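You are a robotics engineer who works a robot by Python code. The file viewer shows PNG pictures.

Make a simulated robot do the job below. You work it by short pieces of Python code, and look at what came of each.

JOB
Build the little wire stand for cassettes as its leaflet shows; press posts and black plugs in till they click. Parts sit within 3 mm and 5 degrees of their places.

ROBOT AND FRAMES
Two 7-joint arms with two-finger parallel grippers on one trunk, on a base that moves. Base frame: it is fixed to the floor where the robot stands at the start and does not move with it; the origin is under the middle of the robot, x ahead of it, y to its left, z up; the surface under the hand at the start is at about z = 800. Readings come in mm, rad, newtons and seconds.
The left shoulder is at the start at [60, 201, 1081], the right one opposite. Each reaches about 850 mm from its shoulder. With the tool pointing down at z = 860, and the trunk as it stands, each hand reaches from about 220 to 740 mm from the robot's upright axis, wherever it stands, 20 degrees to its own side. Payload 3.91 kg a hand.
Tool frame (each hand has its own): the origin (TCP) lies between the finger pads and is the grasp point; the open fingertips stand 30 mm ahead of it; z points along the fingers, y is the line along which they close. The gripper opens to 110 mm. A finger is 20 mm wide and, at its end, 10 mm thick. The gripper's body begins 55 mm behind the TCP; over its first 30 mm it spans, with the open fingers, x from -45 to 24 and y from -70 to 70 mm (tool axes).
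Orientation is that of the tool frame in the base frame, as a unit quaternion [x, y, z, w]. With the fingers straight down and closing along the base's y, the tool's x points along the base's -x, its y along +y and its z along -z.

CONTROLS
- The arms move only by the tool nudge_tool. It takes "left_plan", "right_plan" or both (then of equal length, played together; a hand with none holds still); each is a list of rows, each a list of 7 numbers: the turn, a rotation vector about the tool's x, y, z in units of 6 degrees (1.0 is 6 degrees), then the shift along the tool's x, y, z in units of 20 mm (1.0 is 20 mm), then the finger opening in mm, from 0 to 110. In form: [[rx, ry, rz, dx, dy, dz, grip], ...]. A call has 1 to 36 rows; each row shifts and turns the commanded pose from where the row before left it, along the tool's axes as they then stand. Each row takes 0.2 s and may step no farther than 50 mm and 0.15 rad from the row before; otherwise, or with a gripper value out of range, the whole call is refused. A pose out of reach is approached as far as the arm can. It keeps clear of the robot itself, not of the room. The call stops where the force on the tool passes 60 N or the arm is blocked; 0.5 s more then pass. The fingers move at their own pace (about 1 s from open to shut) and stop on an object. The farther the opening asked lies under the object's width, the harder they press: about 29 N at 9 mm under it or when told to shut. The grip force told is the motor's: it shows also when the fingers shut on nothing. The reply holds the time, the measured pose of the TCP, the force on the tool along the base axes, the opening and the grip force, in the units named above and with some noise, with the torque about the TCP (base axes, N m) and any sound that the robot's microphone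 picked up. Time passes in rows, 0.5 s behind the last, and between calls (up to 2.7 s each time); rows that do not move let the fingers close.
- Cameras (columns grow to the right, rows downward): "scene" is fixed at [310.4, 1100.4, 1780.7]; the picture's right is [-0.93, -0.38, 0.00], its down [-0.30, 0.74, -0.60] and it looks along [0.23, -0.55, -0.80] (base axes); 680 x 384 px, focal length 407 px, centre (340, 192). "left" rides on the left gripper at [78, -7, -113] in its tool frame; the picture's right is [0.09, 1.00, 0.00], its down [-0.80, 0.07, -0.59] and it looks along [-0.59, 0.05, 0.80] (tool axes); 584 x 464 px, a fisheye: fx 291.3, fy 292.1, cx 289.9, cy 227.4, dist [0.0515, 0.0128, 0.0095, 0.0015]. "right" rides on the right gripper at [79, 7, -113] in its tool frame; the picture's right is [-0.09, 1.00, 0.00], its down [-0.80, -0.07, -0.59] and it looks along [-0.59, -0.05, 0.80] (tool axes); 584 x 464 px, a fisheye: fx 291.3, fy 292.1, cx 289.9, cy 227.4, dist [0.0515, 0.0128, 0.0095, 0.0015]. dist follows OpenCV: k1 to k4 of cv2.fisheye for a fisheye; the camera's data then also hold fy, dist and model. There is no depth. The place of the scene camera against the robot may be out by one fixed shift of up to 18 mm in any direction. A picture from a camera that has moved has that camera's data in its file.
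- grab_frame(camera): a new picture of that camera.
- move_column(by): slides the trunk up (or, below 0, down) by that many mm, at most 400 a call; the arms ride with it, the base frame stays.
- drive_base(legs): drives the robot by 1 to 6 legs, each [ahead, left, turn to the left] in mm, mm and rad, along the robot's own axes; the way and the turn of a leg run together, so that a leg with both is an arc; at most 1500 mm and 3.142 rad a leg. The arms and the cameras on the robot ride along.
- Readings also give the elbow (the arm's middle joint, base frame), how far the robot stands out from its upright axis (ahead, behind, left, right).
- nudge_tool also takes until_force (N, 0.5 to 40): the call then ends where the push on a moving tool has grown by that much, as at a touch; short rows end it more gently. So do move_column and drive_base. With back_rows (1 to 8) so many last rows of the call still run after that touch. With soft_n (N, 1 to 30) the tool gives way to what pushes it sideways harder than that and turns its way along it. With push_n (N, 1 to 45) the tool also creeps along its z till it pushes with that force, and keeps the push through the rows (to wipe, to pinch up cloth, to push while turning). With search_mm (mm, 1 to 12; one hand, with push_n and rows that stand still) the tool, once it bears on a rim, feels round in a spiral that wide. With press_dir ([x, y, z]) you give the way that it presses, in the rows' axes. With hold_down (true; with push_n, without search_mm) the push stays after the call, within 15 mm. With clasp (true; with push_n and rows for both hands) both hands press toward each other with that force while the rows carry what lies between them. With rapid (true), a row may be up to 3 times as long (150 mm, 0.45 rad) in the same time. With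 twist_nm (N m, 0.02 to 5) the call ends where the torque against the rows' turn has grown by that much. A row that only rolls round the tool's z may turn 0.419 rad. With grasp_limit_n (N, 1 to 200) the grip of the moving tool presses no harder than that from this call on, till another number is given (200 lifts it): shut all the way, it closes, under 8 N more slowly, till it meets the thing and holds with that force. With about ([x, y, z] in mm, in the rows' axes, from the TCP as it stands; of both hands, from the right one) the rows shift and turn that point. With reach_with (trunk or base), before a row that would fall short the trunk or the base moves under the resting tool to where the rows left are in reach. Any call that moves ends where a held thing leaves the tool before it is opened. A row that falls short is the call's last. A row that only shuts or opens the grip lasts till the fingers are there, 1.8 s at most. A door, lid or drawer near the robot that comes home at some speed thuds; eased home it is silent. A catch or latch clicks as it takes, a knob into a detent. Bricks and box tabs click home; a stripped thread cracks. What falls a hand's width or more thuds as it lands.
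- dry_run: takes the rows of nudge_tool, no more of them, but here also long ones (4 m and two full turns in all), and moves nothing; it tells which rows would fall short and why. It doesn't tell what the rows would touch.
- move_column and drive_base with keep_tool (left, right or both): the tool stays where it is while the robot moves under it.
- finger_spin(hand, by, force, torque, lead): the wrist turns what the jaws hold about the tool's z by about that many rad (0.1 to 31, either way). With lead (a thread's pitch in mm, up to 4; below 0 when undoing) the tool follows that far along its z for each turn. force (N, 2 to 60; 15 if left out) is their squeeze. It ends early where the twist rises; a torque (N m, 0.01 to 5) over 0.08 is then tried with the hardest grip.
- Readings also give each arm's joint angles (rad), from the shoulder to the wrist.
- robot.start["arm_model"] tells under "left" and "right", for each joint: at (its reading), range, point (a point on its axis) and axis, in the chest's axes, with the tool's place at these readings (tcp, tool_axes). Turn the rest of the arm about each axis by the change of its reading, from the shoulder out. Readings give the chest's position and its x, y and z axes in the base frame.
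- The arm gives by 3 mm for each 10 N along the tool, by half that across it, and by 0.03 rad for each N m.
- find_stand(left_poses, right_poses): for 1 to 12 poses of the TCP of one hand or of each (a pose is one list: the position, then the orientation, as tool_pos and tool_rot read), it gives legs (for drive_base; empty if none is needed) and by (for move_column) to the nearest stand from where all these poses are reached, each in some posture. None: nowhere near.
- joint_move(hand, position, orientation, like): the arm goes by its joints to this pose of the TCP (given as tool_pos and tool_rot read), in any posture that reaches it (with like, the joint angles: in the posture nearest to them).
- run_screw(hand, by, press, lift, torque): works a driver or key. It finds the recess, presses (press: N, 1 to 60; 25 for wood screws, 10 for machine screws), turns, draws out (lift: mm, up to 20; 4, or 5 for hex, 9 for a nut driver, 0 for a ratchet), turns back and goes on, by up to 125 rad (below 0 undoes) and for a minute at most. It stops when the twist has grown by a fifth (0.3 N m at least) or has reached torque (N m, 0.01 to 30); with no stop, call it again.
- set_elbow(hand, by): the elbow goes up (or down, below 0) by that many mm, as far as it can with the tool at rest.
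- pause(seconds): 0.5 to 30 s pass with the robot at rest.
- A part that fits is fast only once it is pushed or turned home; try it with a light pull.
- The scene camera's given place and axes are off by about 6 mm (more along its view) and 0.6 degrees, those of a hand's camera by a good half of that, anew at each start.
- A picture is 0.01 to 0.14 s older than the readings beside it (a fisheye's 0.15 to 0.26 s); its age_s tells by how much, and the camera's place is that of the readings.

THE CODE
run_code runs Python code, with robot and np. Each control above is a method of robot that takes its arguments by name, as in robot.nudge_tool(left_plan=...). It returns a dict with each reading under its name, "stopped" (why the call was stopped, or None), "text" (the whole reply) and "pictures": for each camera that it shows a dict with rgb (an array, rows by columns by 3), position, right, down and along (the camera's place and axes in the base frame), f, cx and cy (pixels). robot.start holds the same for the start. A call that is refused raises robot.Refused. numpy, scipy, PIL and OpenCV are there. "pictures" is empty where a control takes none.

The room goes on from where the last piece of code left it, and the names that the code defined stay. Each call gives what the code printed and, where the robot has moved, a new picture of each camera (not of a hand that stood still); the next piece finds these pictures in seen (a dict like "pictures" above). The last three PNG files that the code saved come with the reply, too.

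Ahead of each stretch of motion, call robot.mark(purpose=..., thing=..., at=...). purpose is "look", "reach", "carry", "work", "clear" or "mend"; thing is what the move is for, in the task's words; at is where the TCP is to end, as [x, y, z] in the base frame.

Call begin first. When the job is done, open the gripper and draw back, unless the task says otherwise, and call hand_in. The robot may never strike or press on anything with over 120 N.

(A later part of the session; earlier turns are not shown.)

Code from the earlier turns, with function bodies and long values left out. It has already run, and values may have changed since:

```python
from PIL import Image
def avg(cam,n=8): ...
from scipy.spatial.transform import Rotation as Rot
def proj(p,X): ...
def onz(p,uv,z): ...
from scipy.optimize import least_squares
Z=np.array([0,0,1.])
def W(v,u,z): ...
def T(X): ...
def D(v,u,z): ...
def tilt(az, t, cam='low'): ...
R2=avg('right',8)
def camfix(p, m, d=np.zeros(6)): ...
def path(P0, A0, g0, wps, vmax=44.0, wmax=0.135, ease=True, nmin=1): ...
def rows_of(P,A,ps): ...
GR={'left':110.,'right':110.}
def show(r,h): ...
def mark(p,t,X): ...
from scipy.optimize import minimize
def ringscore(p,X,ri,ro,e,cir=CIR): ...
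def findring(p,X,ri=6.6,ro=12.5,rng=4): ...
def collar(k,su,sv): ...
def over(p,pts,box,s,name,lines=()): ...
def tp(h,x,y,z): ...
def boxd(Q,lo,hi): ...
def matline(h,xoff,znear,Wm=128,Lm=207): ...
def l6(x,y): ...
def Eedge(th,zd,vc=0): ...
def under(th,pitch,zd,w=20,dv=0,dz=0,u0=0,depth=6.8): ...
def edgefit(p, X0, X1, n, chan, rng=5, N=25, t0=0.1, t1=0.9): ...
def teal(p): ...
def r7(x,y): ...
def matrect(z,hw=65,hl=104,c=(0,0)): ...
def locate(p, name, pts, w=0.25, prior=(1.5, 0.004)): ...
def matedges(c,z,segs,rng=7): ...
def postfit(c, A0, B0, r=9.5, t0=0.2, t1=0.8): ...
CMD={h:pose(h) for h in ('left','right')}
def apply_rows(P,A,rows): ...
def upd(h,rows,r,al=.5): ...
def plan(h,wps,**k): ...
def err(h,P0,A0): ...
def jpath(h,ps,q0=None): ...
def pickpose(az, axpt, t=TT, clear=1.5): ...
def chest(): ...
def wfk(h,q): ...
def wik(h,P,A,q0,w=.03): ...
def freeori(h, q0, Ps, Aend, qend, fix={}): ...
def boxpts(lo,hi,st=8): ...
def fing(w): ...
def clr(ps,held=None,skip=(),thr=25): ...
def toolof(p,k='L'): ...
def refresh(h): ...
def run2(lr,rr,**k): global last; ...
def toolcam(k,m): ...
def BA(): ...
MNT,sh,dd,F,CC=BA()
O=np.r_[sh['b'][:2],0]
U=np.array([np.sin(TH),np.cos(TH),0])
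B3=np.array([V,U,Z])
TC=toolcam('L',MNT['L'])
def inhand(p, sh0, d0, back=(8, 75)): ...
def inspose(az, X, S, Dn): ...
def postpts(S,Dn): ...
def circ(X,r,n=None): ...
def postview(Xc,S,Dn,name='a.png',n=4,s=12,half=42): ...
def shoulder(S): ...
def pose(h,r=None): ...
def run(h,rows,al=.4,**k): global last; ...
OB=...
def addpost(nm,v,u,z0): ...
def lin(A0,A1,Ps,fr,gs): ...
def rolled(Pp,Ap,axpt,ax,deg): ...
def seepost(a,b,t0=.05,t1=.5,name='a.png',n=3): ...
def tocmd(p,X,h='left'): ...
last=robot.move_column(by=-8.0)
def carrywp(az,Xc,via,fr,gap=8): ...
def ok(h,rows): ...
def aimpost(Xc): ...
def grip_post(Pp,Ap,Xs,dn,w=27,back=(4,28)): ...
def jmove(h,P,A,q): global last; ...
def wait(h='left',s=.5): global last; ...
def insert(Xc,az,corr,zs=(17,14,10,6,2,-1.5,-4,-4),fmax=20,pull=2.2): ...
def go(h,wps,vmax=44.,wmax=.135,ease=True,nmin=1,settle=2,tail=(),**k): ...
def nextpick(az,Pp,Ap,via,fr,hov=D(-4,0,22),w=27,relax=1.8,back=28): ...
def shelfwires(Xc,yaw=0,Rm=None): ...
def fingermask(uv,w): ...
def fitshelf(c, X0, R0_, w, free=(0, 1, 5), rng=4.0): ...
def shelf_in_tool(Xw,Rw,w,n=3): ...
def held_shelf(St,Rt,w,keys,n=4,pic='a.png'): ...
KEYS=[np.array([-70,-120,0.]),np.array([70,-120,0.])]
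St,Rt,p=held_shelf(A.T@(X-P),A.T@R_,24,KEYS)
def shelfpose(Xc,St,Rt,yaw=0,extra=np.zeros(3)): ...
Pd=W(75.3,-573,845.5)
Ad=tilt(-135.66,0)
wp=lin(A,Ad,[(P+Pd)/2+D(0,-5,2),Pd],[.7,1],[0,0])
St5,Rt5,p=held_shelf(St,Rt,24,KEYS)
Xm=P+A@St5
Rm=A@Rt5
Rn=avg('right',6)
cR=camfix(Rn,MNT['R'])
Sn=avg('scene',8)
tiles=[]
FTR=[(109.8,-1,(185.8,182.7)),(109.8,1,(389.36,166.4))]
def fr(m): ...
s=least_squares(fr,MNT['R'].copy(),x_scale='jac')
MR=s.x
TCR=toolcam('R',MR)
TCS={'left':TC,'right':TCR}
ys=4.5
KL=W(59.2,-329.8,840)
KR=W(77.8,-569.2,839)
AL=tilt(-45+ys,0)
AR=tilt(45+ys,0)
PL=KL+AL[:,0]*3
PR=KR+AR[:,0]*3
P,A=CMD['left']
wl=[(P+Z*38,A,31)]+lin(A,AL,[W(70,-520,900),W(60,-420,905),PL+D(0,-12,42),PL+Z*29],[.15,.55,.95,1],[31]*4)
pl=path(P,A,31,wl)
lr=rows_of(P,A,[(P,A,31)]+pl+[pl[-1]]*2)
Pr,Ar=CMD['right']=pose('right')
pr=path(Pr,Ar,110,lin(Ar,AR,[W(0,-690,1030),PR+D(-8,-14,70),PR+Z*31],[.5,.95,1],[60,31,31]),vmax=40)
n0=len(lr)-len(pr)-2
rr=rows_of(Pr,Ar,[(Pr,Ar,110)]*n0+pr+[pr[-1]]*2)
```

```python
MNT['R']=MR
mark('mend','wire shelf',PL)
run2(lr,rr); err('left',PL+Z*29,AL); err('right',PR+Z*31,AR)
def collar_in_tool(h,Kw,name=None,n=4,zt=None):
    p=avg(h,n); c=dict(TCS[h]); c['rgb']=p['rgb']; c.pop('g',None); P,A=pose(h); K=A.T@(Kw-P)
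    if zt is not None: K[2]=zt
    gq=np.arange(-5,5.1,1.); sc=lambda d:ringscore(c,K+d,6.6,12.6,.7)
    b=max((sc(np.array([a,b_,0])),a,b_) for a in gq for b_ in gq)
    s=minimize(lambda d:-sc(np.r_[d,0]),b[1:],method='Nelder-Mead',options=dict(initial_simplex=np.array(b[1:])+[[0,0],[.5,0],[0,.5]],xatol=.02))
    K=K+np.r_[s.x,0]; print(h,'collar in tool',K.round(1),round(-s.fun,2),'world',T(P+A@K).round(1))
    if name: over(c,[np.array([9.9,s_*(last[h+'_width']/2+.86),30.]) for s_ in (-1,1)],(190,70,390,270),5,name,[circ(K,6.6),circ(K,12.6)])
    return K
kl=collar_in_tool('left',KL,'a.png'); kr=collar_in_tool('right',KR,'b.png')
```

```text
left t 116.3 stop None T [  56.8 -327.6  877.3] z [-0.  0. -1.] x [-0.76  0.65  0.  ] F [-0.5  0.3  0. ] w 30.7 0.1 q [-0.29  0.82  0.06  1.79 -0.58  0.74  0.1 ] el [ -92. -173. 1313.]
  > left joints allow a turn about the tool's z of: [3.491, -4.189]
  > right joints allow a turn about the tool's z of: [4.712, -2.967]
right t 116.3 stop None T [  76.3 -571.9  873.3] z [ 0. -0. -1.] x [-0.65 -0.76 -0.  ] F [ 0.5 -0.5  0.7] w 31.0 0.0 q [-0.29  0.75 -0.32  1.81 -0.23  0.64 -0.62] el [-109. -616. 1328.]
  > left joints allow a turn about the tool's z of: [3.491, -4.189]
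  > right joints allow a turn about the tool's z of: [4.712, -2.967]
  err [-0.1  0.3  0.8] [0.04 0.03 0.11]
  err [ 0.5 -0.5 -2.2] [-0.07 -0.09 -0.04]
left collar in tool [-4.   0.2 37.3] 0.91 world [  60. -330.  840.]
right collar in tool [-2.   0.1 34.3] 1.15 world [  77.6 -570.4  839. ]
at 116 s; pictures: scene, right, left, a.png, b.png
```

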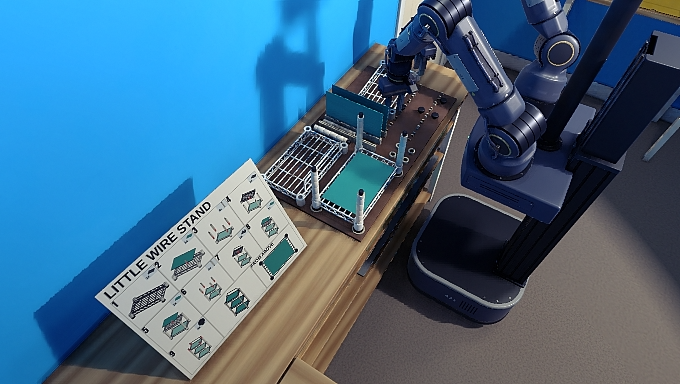

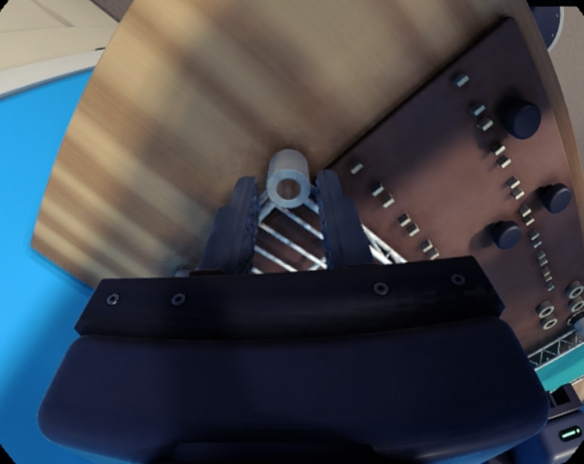

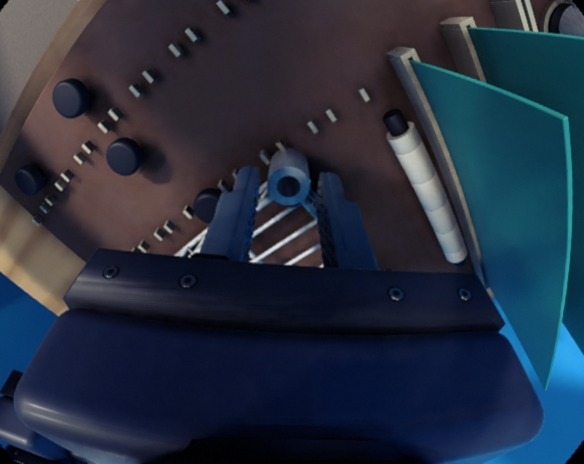

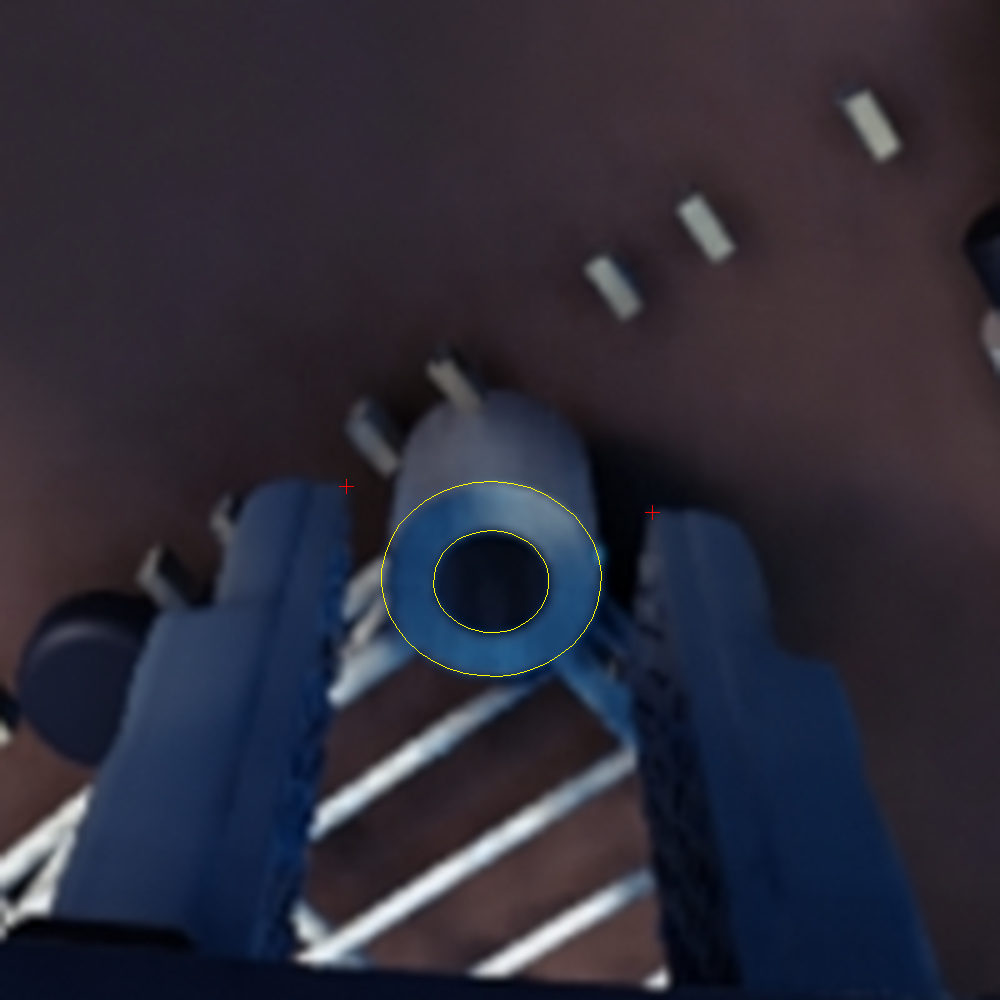

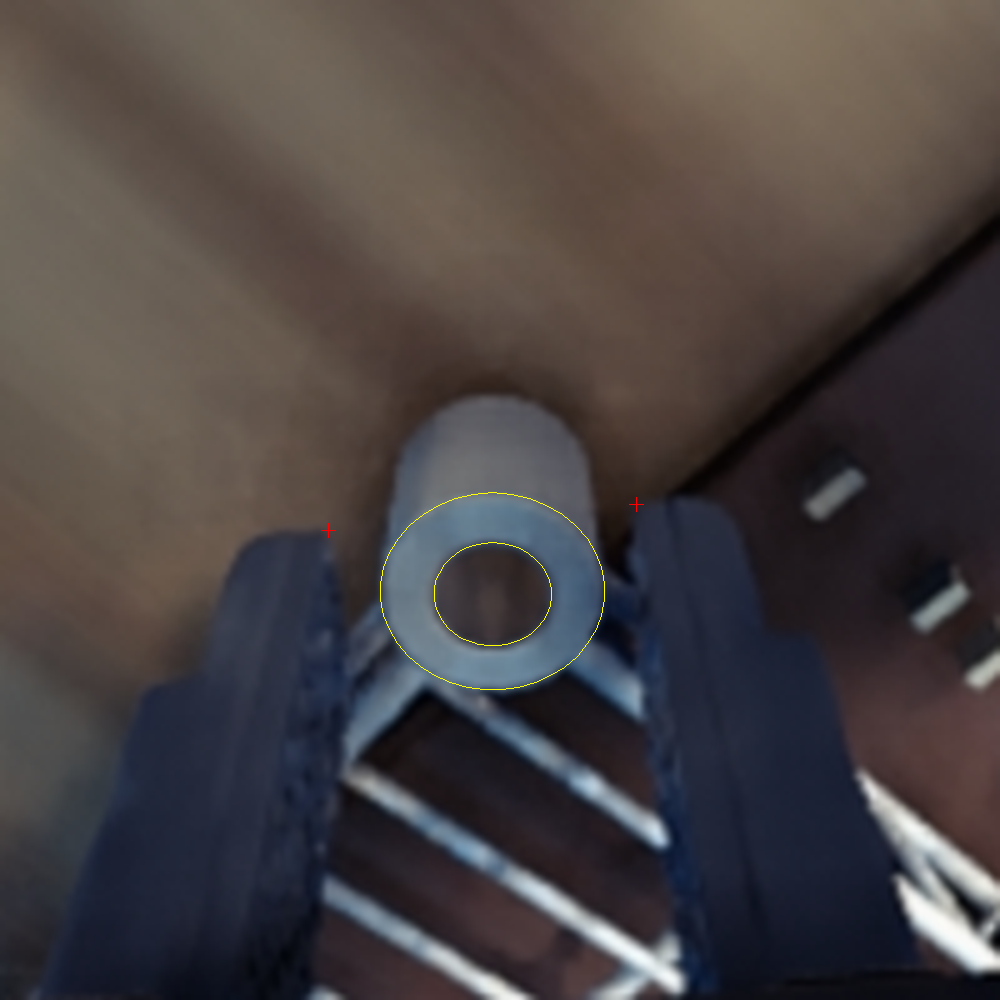

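```python
def both(fl,fr_,ts,gl,gr):
    out=[]
    for h,f,g in (('left',fl,gl),('right',fr_,gr)):
        P,A=CMD[h]; out.append(rows_of(P,A,[f(t,P,A)+(g,) for t in ts]))
    return out
lr,rr=both(lambda t,P,A:(P-A[:,0]*1.3*min(1,3*t)-Z*27.3*t,A),lambda t,P,A:(P+A[:,0]*.5*min(1,3*t)-Z*28.3*t,A),[.18,.37,.56,.75,.9,1],31,31)
r=run2(lr,rr,until_force=5)
if not r['stopped']:
    run2([[0]*7]*2,[[0]*7]*2)
    kl=collar_in_tool('left',KL,'a.png'); kr=collar_in_tool('right',KR,'b.png')
    print(B3@np.array(last['left_wrist_torque']),B3@np.array(last['right_wrist_torque']))
```

```text
left t 118.0 stop None T [  57.4 -329.4  850.1] z [-0.  0. -1.] x [-0.76  0.65  0.  ] F [-0.   0.1  0.3] w 30.7 0.1 q [-0.29  0.89  0.04  1.78 -0.6   0.68  0.12] el [ -81. -184. 1300.]
  > left joints allow a turn about the tool's z of: [3.491, -4.189]
  > right joints allow a turn about the tool's z of: [4.712, -2.967]
right t 118.0 stop None T [  75.1 -572.4  842.2] z [ 0. -0. -1.] x [-0.65 -0.76  0.  ] F [-0.1 -0.  -0.8] w 31.0 0.1 q [-0.26  0.82 -0.32  1.8  -0.23  0.57 -0.62] el [ -92. -610. 1313.]
  > left joints allow a turn about the tool's z of: [3.491, -4.189]
  > right joints allow a turn about the tool's z of: [4.712, -2.967]
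left t 119.5 stop None T [  57.9 -328.   850.6] z [-0.  0. -1.] x [-0.76  0.65  0.  ] F [1.5 3.2 1.8] w 24.4 29.1 q [-0.28  0.89  0.04  1.78 -0.6   0.68  0.12] el [ -76. -186. 1300.]
  > left joints allow a turn about the tool's z of: [3.491, -4.189]
  > right joints allow a turn about the tool's z of: [4.712, -2.967]
right t 119.5 stop None T [  74.8 -572.1  842.4] z [ 0. -0. -1.] x [-0.65 -0.76  0.  ] F [-0.9 -1.1 -0.6] w 24.9 29.1 q [-0.26  0.82 -0.31  1.8  -0.23  0.57 -0.62] el [ -92. -610. 1313.]
  > left joints allow a turn about the tool's z of: [3.491, -4.189]
  > right joints allow a turn about the tool's z of: [4.712, -2.967]
left collar in tool [-2.3 -0.1 10.6] 0.78 world [  59.6 -329.5  840. ]
right collar in tool [-1.7  0.1  3.4] 0.94 world [  75.8 -570.7  839. ]
[ 0.05  0.12 -0.03] [ 0.01 -0.12 -0.01]
at 120 s; pictures: scene, right, left, a.png, b.png
```

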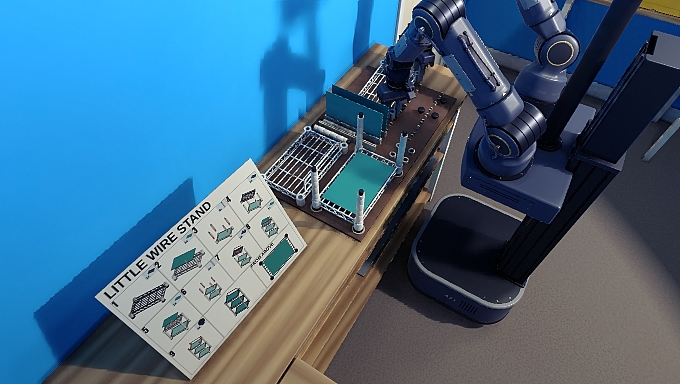

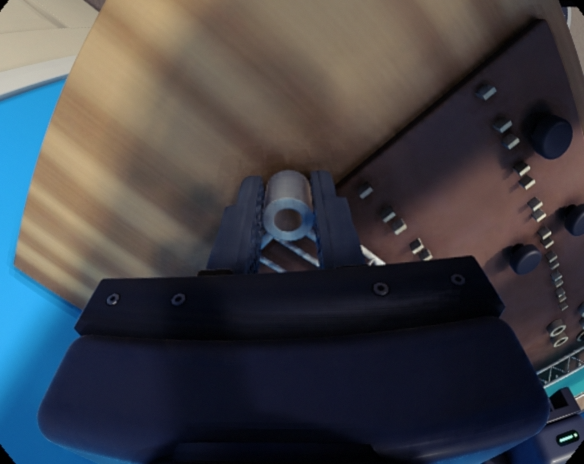

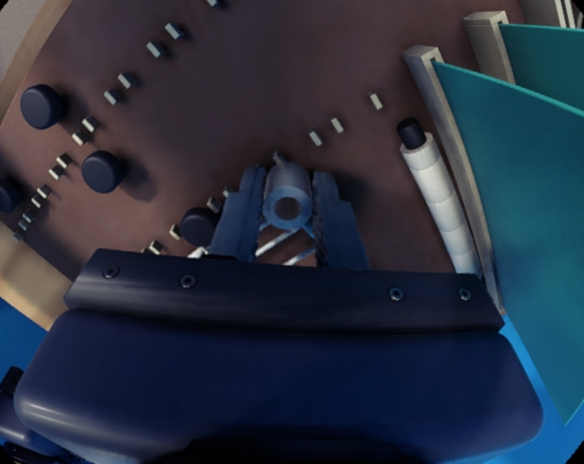

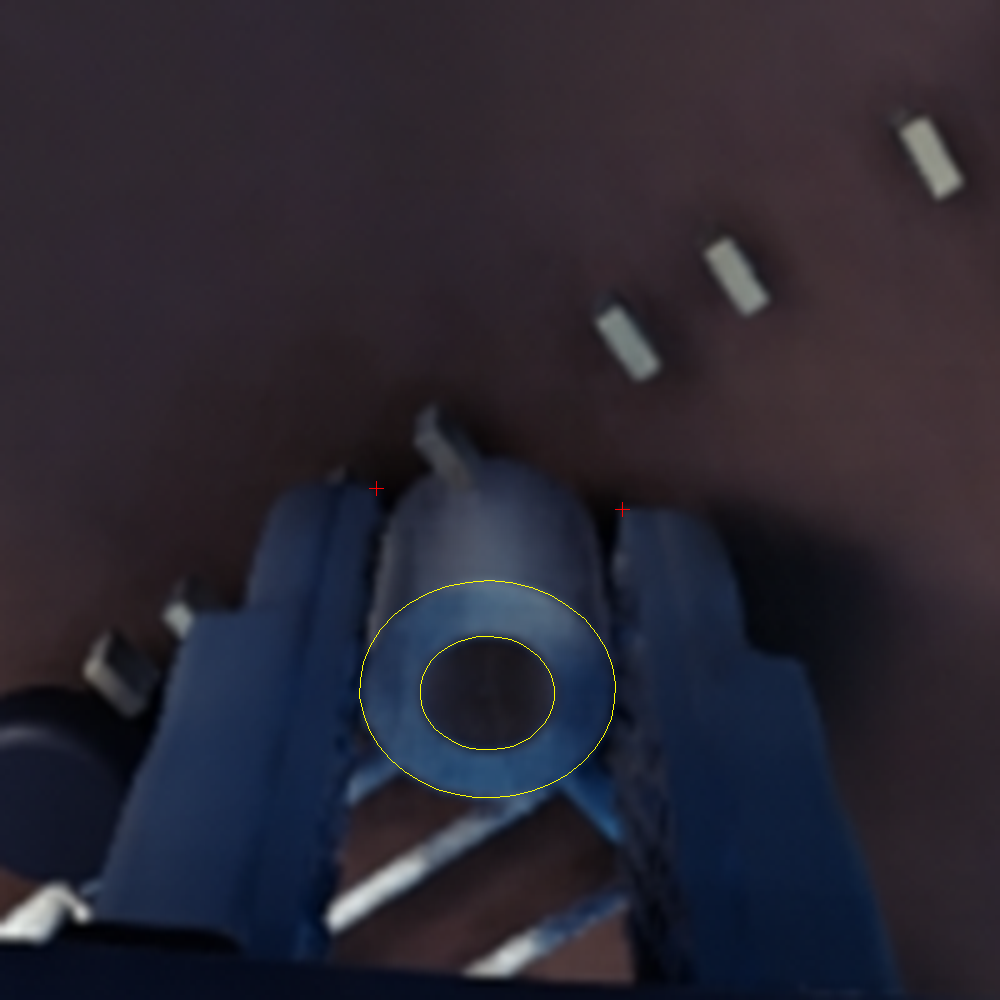

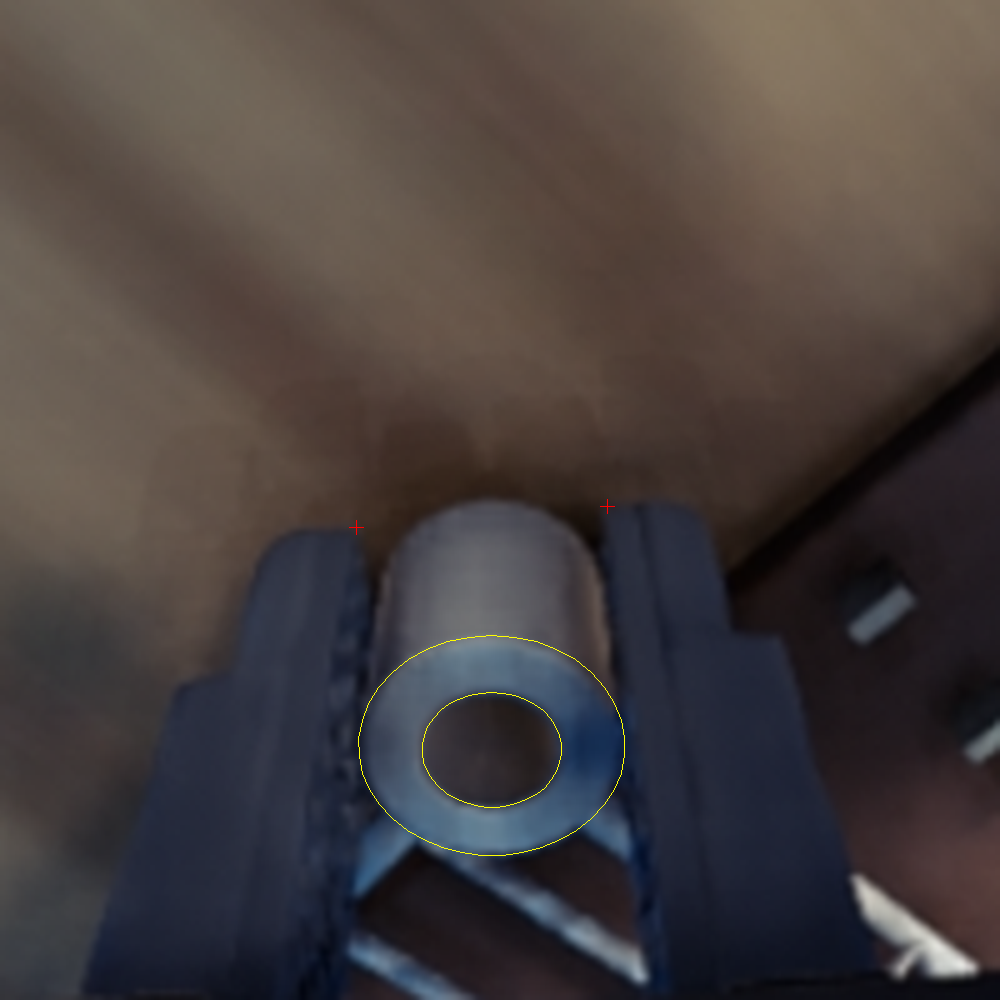

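```python
G0={h:CMD[h] for h in ('left','right')}; IM0={h:avg(h,4) for h in G0}
M0=W(67.7,-450.1,839.5); Y0=4.1
def rigid(ps):
    # ps: poses (M,R) of the near rim's middle
    out=[]
    for h in ('left','right'):
        P0,A0=G0[h]; R0_=Rot.from_euler('z',Y0,degrees=True).as_matrix(); dz=Z*(-.5 if h=='left' else .5)
        out.append(rows_of(*CMD[h],[(M+Rr@R0_.T@(P0-M0)+dz+OFF[h],Rr@R0_.T@A0,0) for M,Rr,g in ps]))
    return out
OFF={'left':np.zeros(3),'right':np.zeros(3)}
Rz=lambda a:Rot.from_euler('z',a,degrees=True).as_matrix()
def run2(lr,rr,al=.4,**k):
    global last
    n=max(len(lr),len(rr)); lr=lr+[[0]*6+[lr[-1][6]]]*(n-len(lr)); rr=rr+[[0]*6+[rr[-1][6]]]*(n-len(rr))
    t=robot.dry_run(left_plan=lr,right_plan=rr)['text']
    if t!='every row is in reach': raise RuntimeError(t)
    r=robot.nudge_tool(left_plan=lr,right_plan=rr,**k); last=r
    for h,rw in (('left',lr),('right',rr)): refresh(h); GR[h]=rw[-1][6]; upd(h,rw,r,al); show(r,h)
    return r
mark('carry','wire shelf',W(-72,122,1017))
M1=M0+D(4,-2,35)
ps=[(M0+D(3,-1,2),Rz(Y0),0),(M0+D(4,-2,10),Rz(Y0),0),(M0+D(4,-2,24),Rz(Y0),0),(M1,Rz(Y0),0),(M1,Rz(Y0),0),(M1,Rz(Y0),0)]
run2(*rigid(ps),al=0)
print(B3@np.array(last['left_wrist_torque']),B3@np.array(last['right_wrist_torque']))
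def cmp(name='a.png'):
    t=[]
    for h in G0:
        a=IM0[h]['rgb'][150:275,235:345]; b=avg(h,3)['rgb'][150:275,235:345]; t.append(np.hstack([a,b]))
    Image.fromarray(np.hstack(t)).resize((440*3,125*3),Image.LANCZOS).save(name)
cmp()
```

```text
left t 120.9 stop None T [  61.9 -330.8  883.6] z [-0.01  0.   -1.  ] x [-0.76  0.65  0.01] F [1.1 2.6 0. ] w 24.4 28.5 q [-0.29  0.82  0.07  1.76 -0.56  0.77  0.09] el [ -91. -173. 1313.]
  > left joints allow a turn about the tool's z of: [3.491, -4.189]
  > right joints allow a turn about the tool's z of: [4.712, -2.967]
right t 120.9 stop None T [  79.1 -574.7  879.1] z [-0.   -0.01 -1.  ] x [-0.65 -0.76  0.01] F [-0.3 -3.7 -1.9] w 24.9 28.8 q [-0.29  0.74 -0.31  1.79 -0.24  0.67 -0.63] el [-110. -617. 1329.]
  > left joints allow a turn about the tool's z of: [3.491, -4.189]
  > right joints allow a turn about the tool's z of: [4.712, -2.967]
[-0.06  0.09  0.11] [-0.15  0.14  0.11]
at 121 s; pictures: scene, right, left, a.png
```

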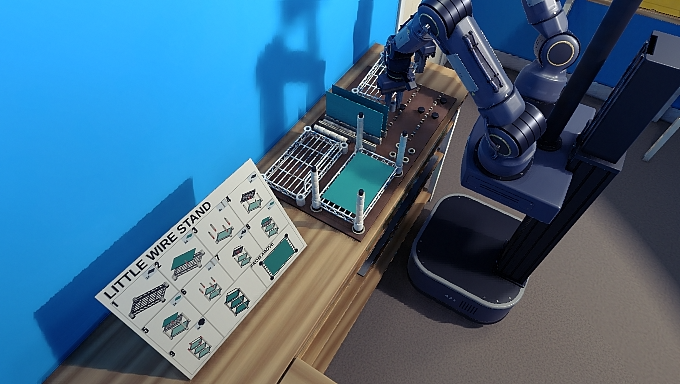

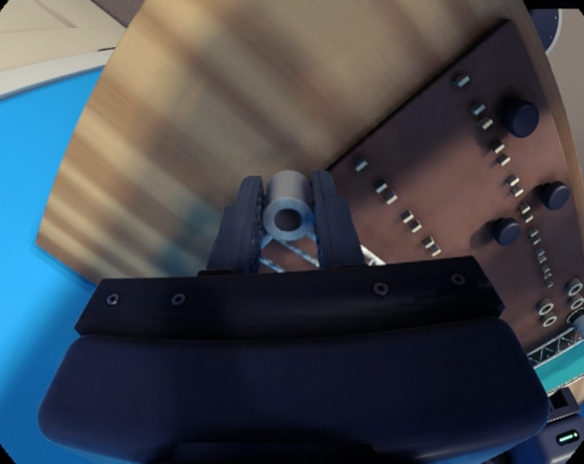

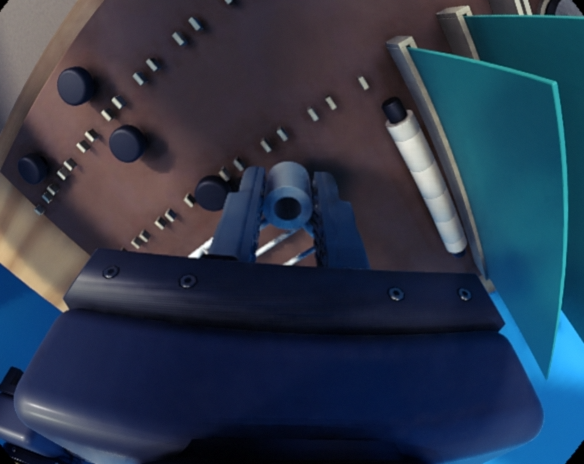

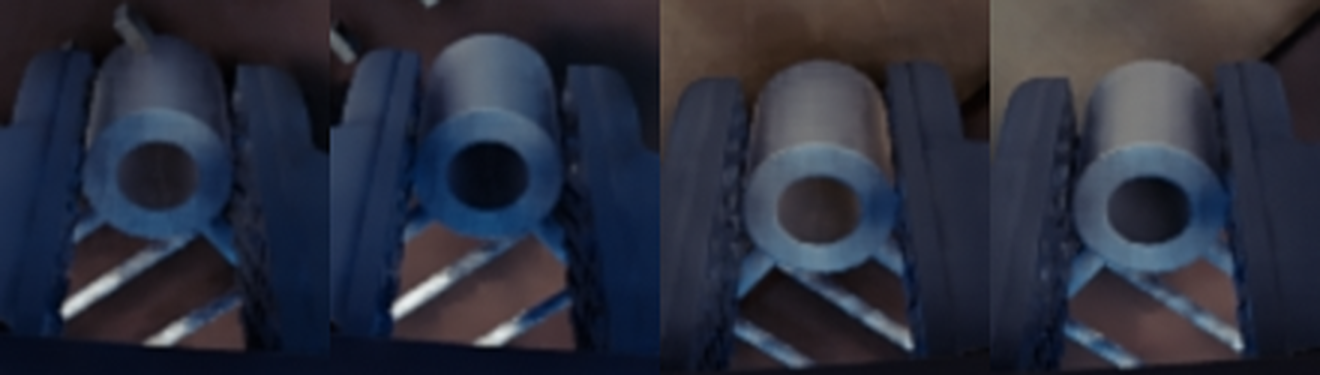

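```python
OFF['left']+=U*.5; OFF['right']-=U*.5
ZS2=850.7+126+30
wp=[(W(62,-445,955),Rz(3.6),0),(W(10,-350,1040),Rz(2.5),0),(W(-55,-130,1058),Rz(.8),0),(W(-70,-15,1052),Rz(0),0),(W(-70,0,ZS2+14+12),Rz(0),0)]
ps=path(M1,Rz(Y0),0,wp,vmax=32); ps+=[ps[-1]]*2
SHP=boxpts([-12.5,-132.5,-30],[152.5,132.5,0],12)
for i,(M,Rr,g) in enumerate(ps):
    Q=(M+SHP@(Rr@B3.T).T-O)@B3.T; d={k:round(float(boxd(Q,*OB[k]))) for k in ('M1','M2','FR','NR','FL','NL')}
    print(i,T(M).round(0),{k:v for k,v in d.items() if v<40})
lr,rr=rigid(ps)
for h,rw in (('left',lr),('right',rr)):
    clr([apply_rows(*CMD[h],rw[:i+1])+(25,) for i in range(len(rw))],thr=30,skip=('mid',))
print(robot.dry_run(left_plan=lr,right_plan=rr)['text'])
```

```text
0 [  71. -452.  893.] {}
1 [  68. -449.  924.] {}
2 [  62. -445.  955.] {}
3 [  53. -433.  982.] {}
4 [  41. -413. 1004.] {}
5 [  29. -391. 1022.] {}
6 [  17. -365. 1035.] {}
7 [   5. -337. 1042.] {}
8 [  -6. -308. 1047.] {}
9 [ -16. -279. 1050.] {'FR': 33}
10 [ -26. -249. 1053.] {'FR': 33, 'NR': 37}
11 [ -35. -219. 1055.] {'FR': 35, 'NR': 37}
12 [ -43. -188. 1057.] {'FR': 37, 'NR': 37}
13 [ -50. -158. 1058.] {'FR': 37, 'NR': 37}
14 [ -56. -127. 1058.] {'FR': 38, 'NR': 38}
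15 [ -61.  -96. 1058.] {'FR': 37, 'NR': 37}
16 [ -66.  -65. 1057.] {'FR': 36, 'NR': 36}
17 [ -69.  -34. 1054.] {'FR': 34, 'NR': 34, 'FL': 36, 'NL': 36}
18 [ -70.   -6. 1044.] {'FR': 23, 'NR': 23, 'FL': 23, 'NL': 23}
19 [ -70.   -0. 1033.] {'FR': 12, 'NR': 12, 'FL': 12, 'NL': 12}
20 [ -70.   -0. 1033.] {'FR': 12, 'NR': 12, 'FL': 12, 'NL': 12}
21 [ -70.   -0. 1033.] {'FR': 12, 'NR': 12, 'FL': 12, 'NL': 12}
clear 22 {('body', 'M1'): (29.9, 0), ('fing', 'NL'): (22.7, 21)}
clear 22 {('fing', 'NR'): (16.7, 19)}
every row is in reach
at 121 s; pictures: scene
```

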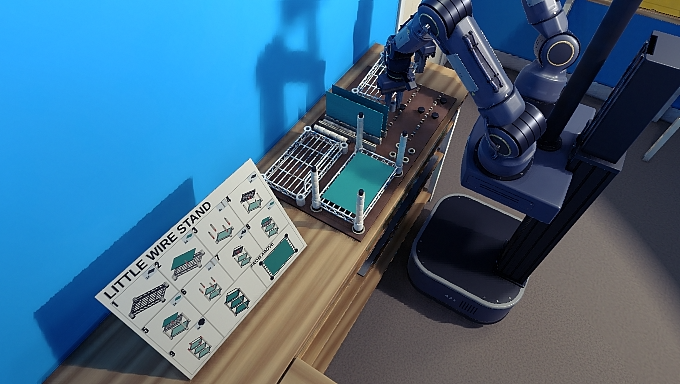

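```python
run2(lr,rr,al=0)
print(B3@np.array(last['left_wrist_torque']),B3@np.array(last['right_wrist_torque']))
cmp('c.png')
def postover(h,key,name):
    p=avg(h,4); c=camfix(p,MNT[h[0].upper()]); X=collar(*key); L=[circ(X,12.6),circ(X,9.5),circ(X+Z*126.5,9.5),circ(X+Z*139,6),circ(X+Z*113.5,9.5),circ(X+Z*63.5,9.5)]
    over(c,[],(225,20,355,250),6,name,L); return p,c
pl_,cl_=postover('left',('b',1,-1),'a.png'); pr_,cr_=postover('right',('b',-1,-1),'b.png')
```

```text
left t 126.5 stop None T [ -72.5  121.3 1042.3] z [-0.01 -0.   -1.  ] x [-0.72  0.7   0.  ] F [-0.   1.4  0.2] w 24.5 29.0 q [ 0.41  0.12 -0.36  1.66 -0.23  1.13 -1.45] el [-290.  -62. 1382.]
  > left joints allow a turn about the tool's z of: [1.571, -4.538]
  > right joints allow a turn about the tool's z of: [3.142, -3.665]
right t 126.5 stop None T [ -71.5 -122.4 1039.1] z [ 0.  0. -1.] x [-0.7  -0.71 -0.  ] F [ 0.3 -1.3 -2.3] w 24.9 29.3 q [-1.15  1.06 -0.1   1.07 -0.08  1.32  0.32] el [-208. -397. 1320.]
  > left joints allow a turn about the tool's z of: [1.571, -4.538]
  > right joints allow a turn about the tool's z of: [3.142, -3.665]
[-0.28  0.2   0.02] [ 0.05  0.04 -0.02]
at 127 s; pictures: scene, right, left, c.png, a.png, b.png
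```

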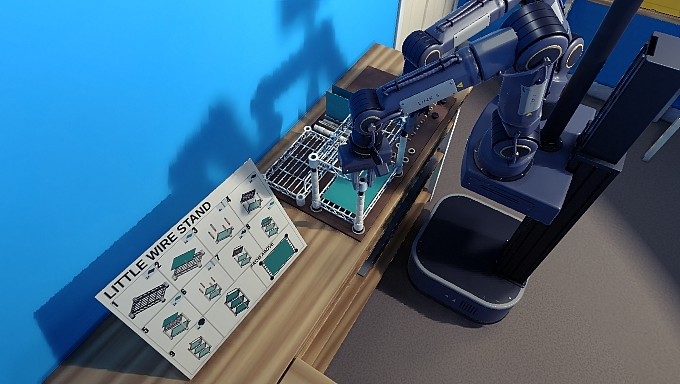

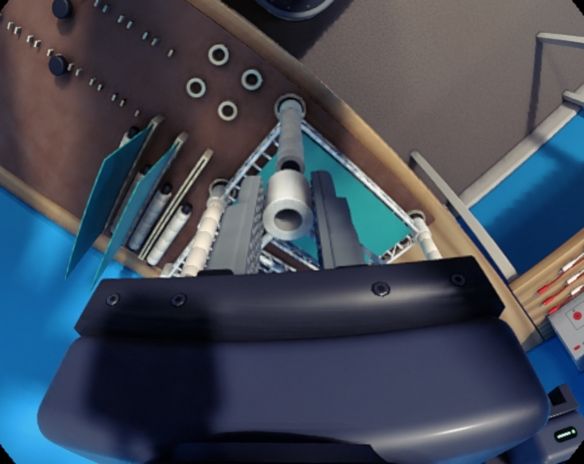

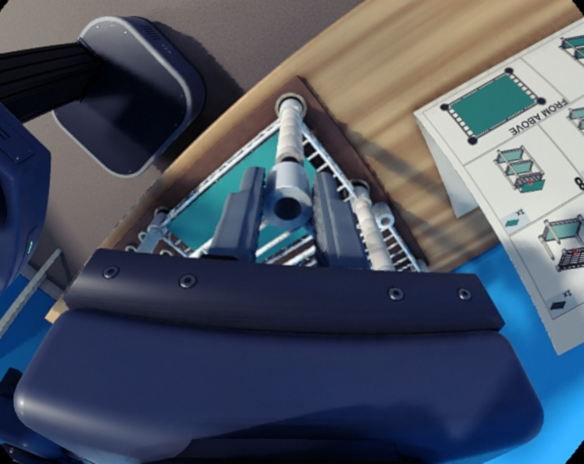

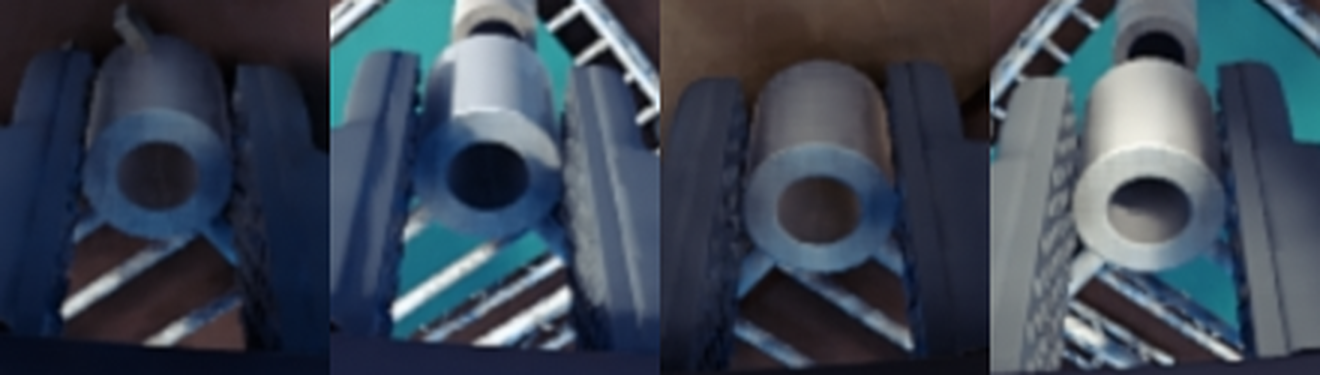

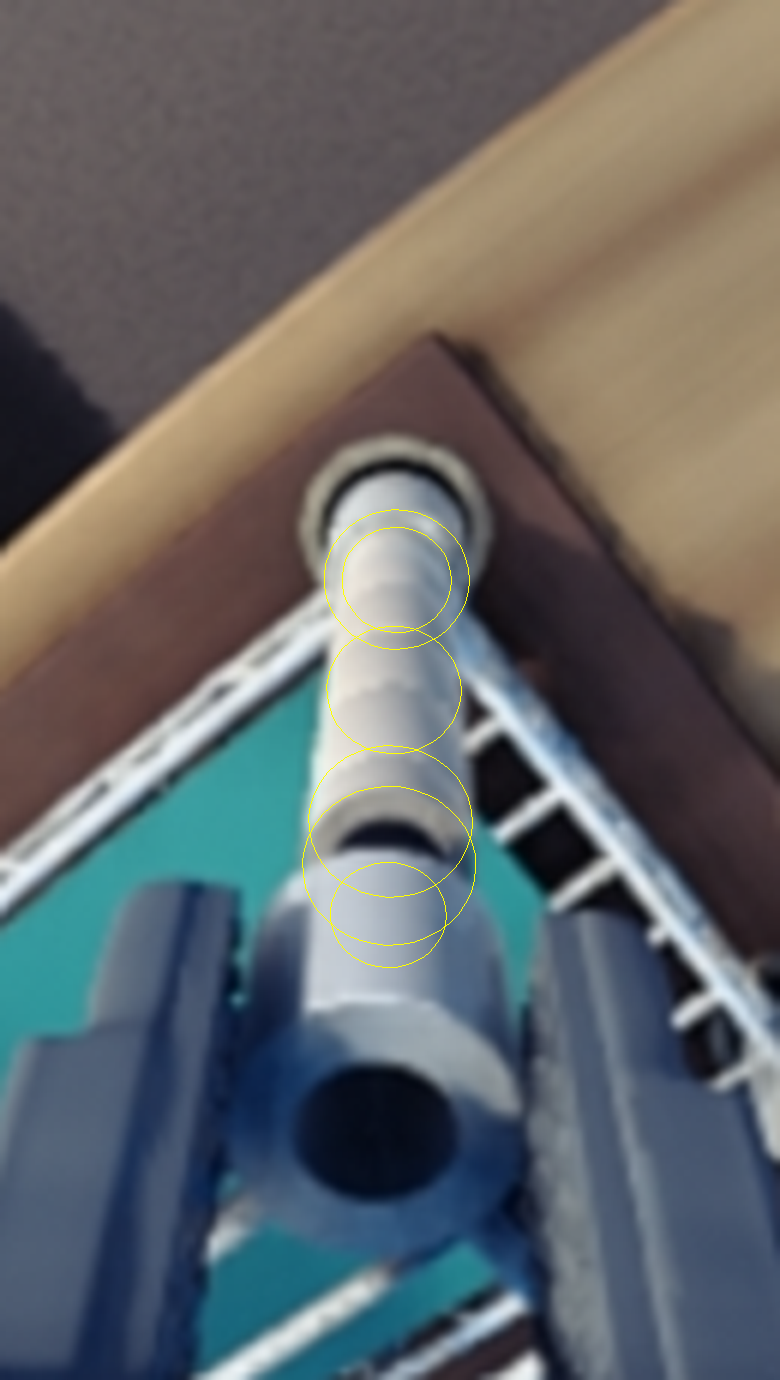

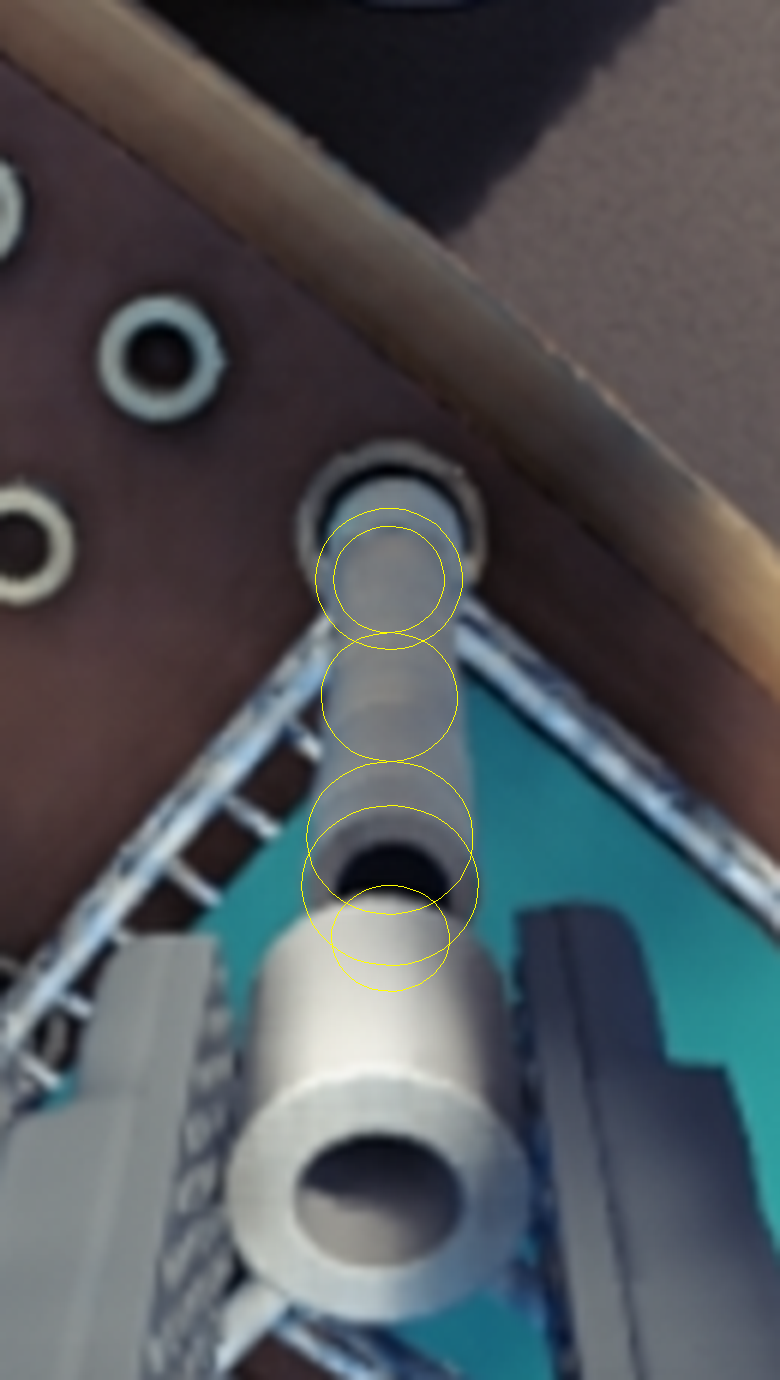

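```python
res_={}
for h,p,c,k,key,q in (('left',pl_,cl_,kl,('b',1,-1),(388,820)),('right',pr_,cr_,kr,('b',-1,-1),(393,843))):
    P,A=toolof(p,h[0].upper()); K=P+A@k; Kb=P+A@(k+[0,0,30])
    E=onz(c,(225+q[0]/6-.5,20+q[1]/6-.5),977.2); Xp=E-A[:,0]*6.1
    print(h,'collar top',T(K).round(1),'bottom',T(Kb).round(1),'post',T(Xp).round(1),'post-collar',(T(Xp)-T(Kb)).round(1))
Sn=avg('scene',8); cS=locate(Sn,'S',[collar('t',-1,1),collar('t',1,-1),collar('t',-1,-1)])
X,uv,s_=findring(cS,W(70,120,1032),6.6,12.75); print(T(X),s_)
over(cS,[],(290,130,400,240),9,'a.png',[circ(W(70,120,1032),12.6),circ(W(70,120,977),9.5),circ(W(70,120,850.2),12.6),circ(W(-70,120,850.2),12.6),circ(W(-70,120,977),9.5)])
```

```text
left collar top [ -71.   120.  1032.7] bottom [ -71.2  119.9 1002.7] post [-70.2 119.3 977.2] post-collar [  1.   -0.7 -25.5]
right collar top [ -70.1 -121.2 1036.6] bottom [ -70.  -121.1 1006.6] post [ -70.  -118.9  977.2] post-collar [ -0.1   2.2 -29.4]
located 2 d [ 0.03 -0.03  0.01] [-0.01 -0.01  0.04] res 0.031361327413890194
[  68.17  122.38 1032.  ] 1.9453908108994291
at 127 s; pictures: a.png
```

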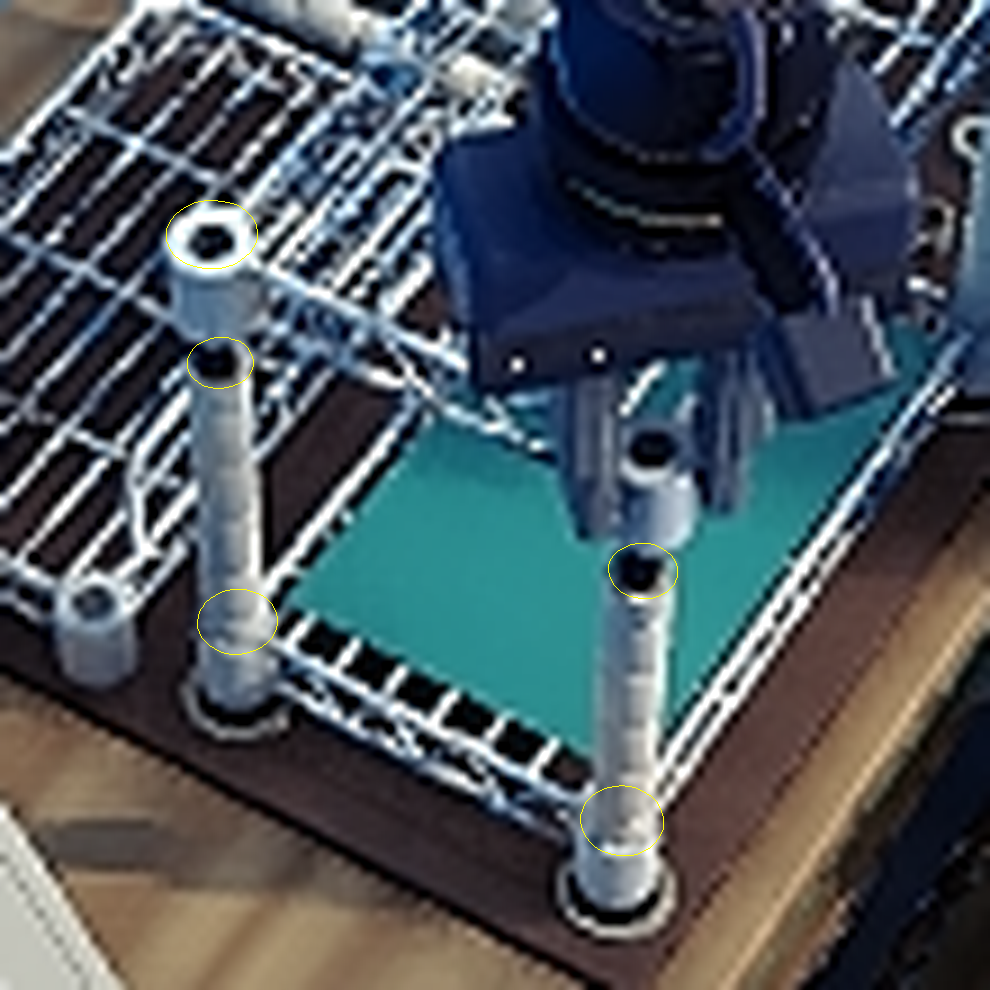

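```python
mark('work','wire shelf',W(-72,122,1017))
dl=D(.2,.75,1.0); dr=D(-.8,.75,-2.0)
lr,rr=both(lambda t,P,A:(P+dl-Z*t,A),lambda t,P,A:(P+dr-Z*t,A),[3,7,10,13,17,21,25,28,31],0,0)
r=run2(lr,rr,al=0,until_force=7)
for h,k in (('left',kl),('right',kr)): P,A=pose(h); print(h,T(P+A@k).round(1),B3@np.array(last[h+'_wrist_torque']))
Sn=avg('scene',6); cS=camfix(Sn,MNT['S'])
over(cS,[],(290,130,400,240),9,'a.png',[circ(W(70,120,1007),12.6)])
```

```text
left t 129.0 stop stopped in row 9 (left hand): the force on the tool changed by as much as was asked; the commanded pose now lies on the row's line, as far along as the tool got T [ -71.9  123.1 1017.3] z [ 0.    0.01 -1.  ] x [-0.71  0.7   0.01] F [ 0.1 -0.6  1.8] w 24.4 29.1 q [ 0.43  0.16 -0.37  1.71 -0.22  1.04 -1.47] el [-281.  -55. 1378.]
  > left joints allow a turn about the tool's z of: [1.571, -5.061]
  > right joints allow a turn about the tool's z of: [3.142, -3.665]
  > stopped in row 9 (left hand): the force on the tool changed by as much as was asked; the commanded pose now lies on the row's line, as far along as the tool got
right t 129.0 stop stopped in row 9 (left hand): the force on the tool changed by as much as was asked; the commanded pose now lies on the row's line, as far along as the tool got T [ -72.  -121.3 1010.2] z [ 0. -0. -1.] x [-0.7  -0.71  0.  ] F [ 0.3  0.7 -0.1] w 24.9 29.1 q [-1.14  1.09 -0.1   1.11 -0.08  1.25  0.32] el [-205. -387. 1310.]
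  > left joints allow a turn about the tool's z of: [1.571, -5.061]
  > right joints allow a turn about the tool's z of: [3.142, -3.665]
  > stopped in row 9 (left hand): the force on the tool changed by as much as was asked; the commanded pose now lies on the row's line, as far along as the tool got
left [ -70.3  121.6 1006.8] [-0.21  0.26  0.03]
right [ -70.9 -120.  1006.9] [ 0.27 -0.   -0.08]
at 129 s; pictures: scene, right, left, a.png
```

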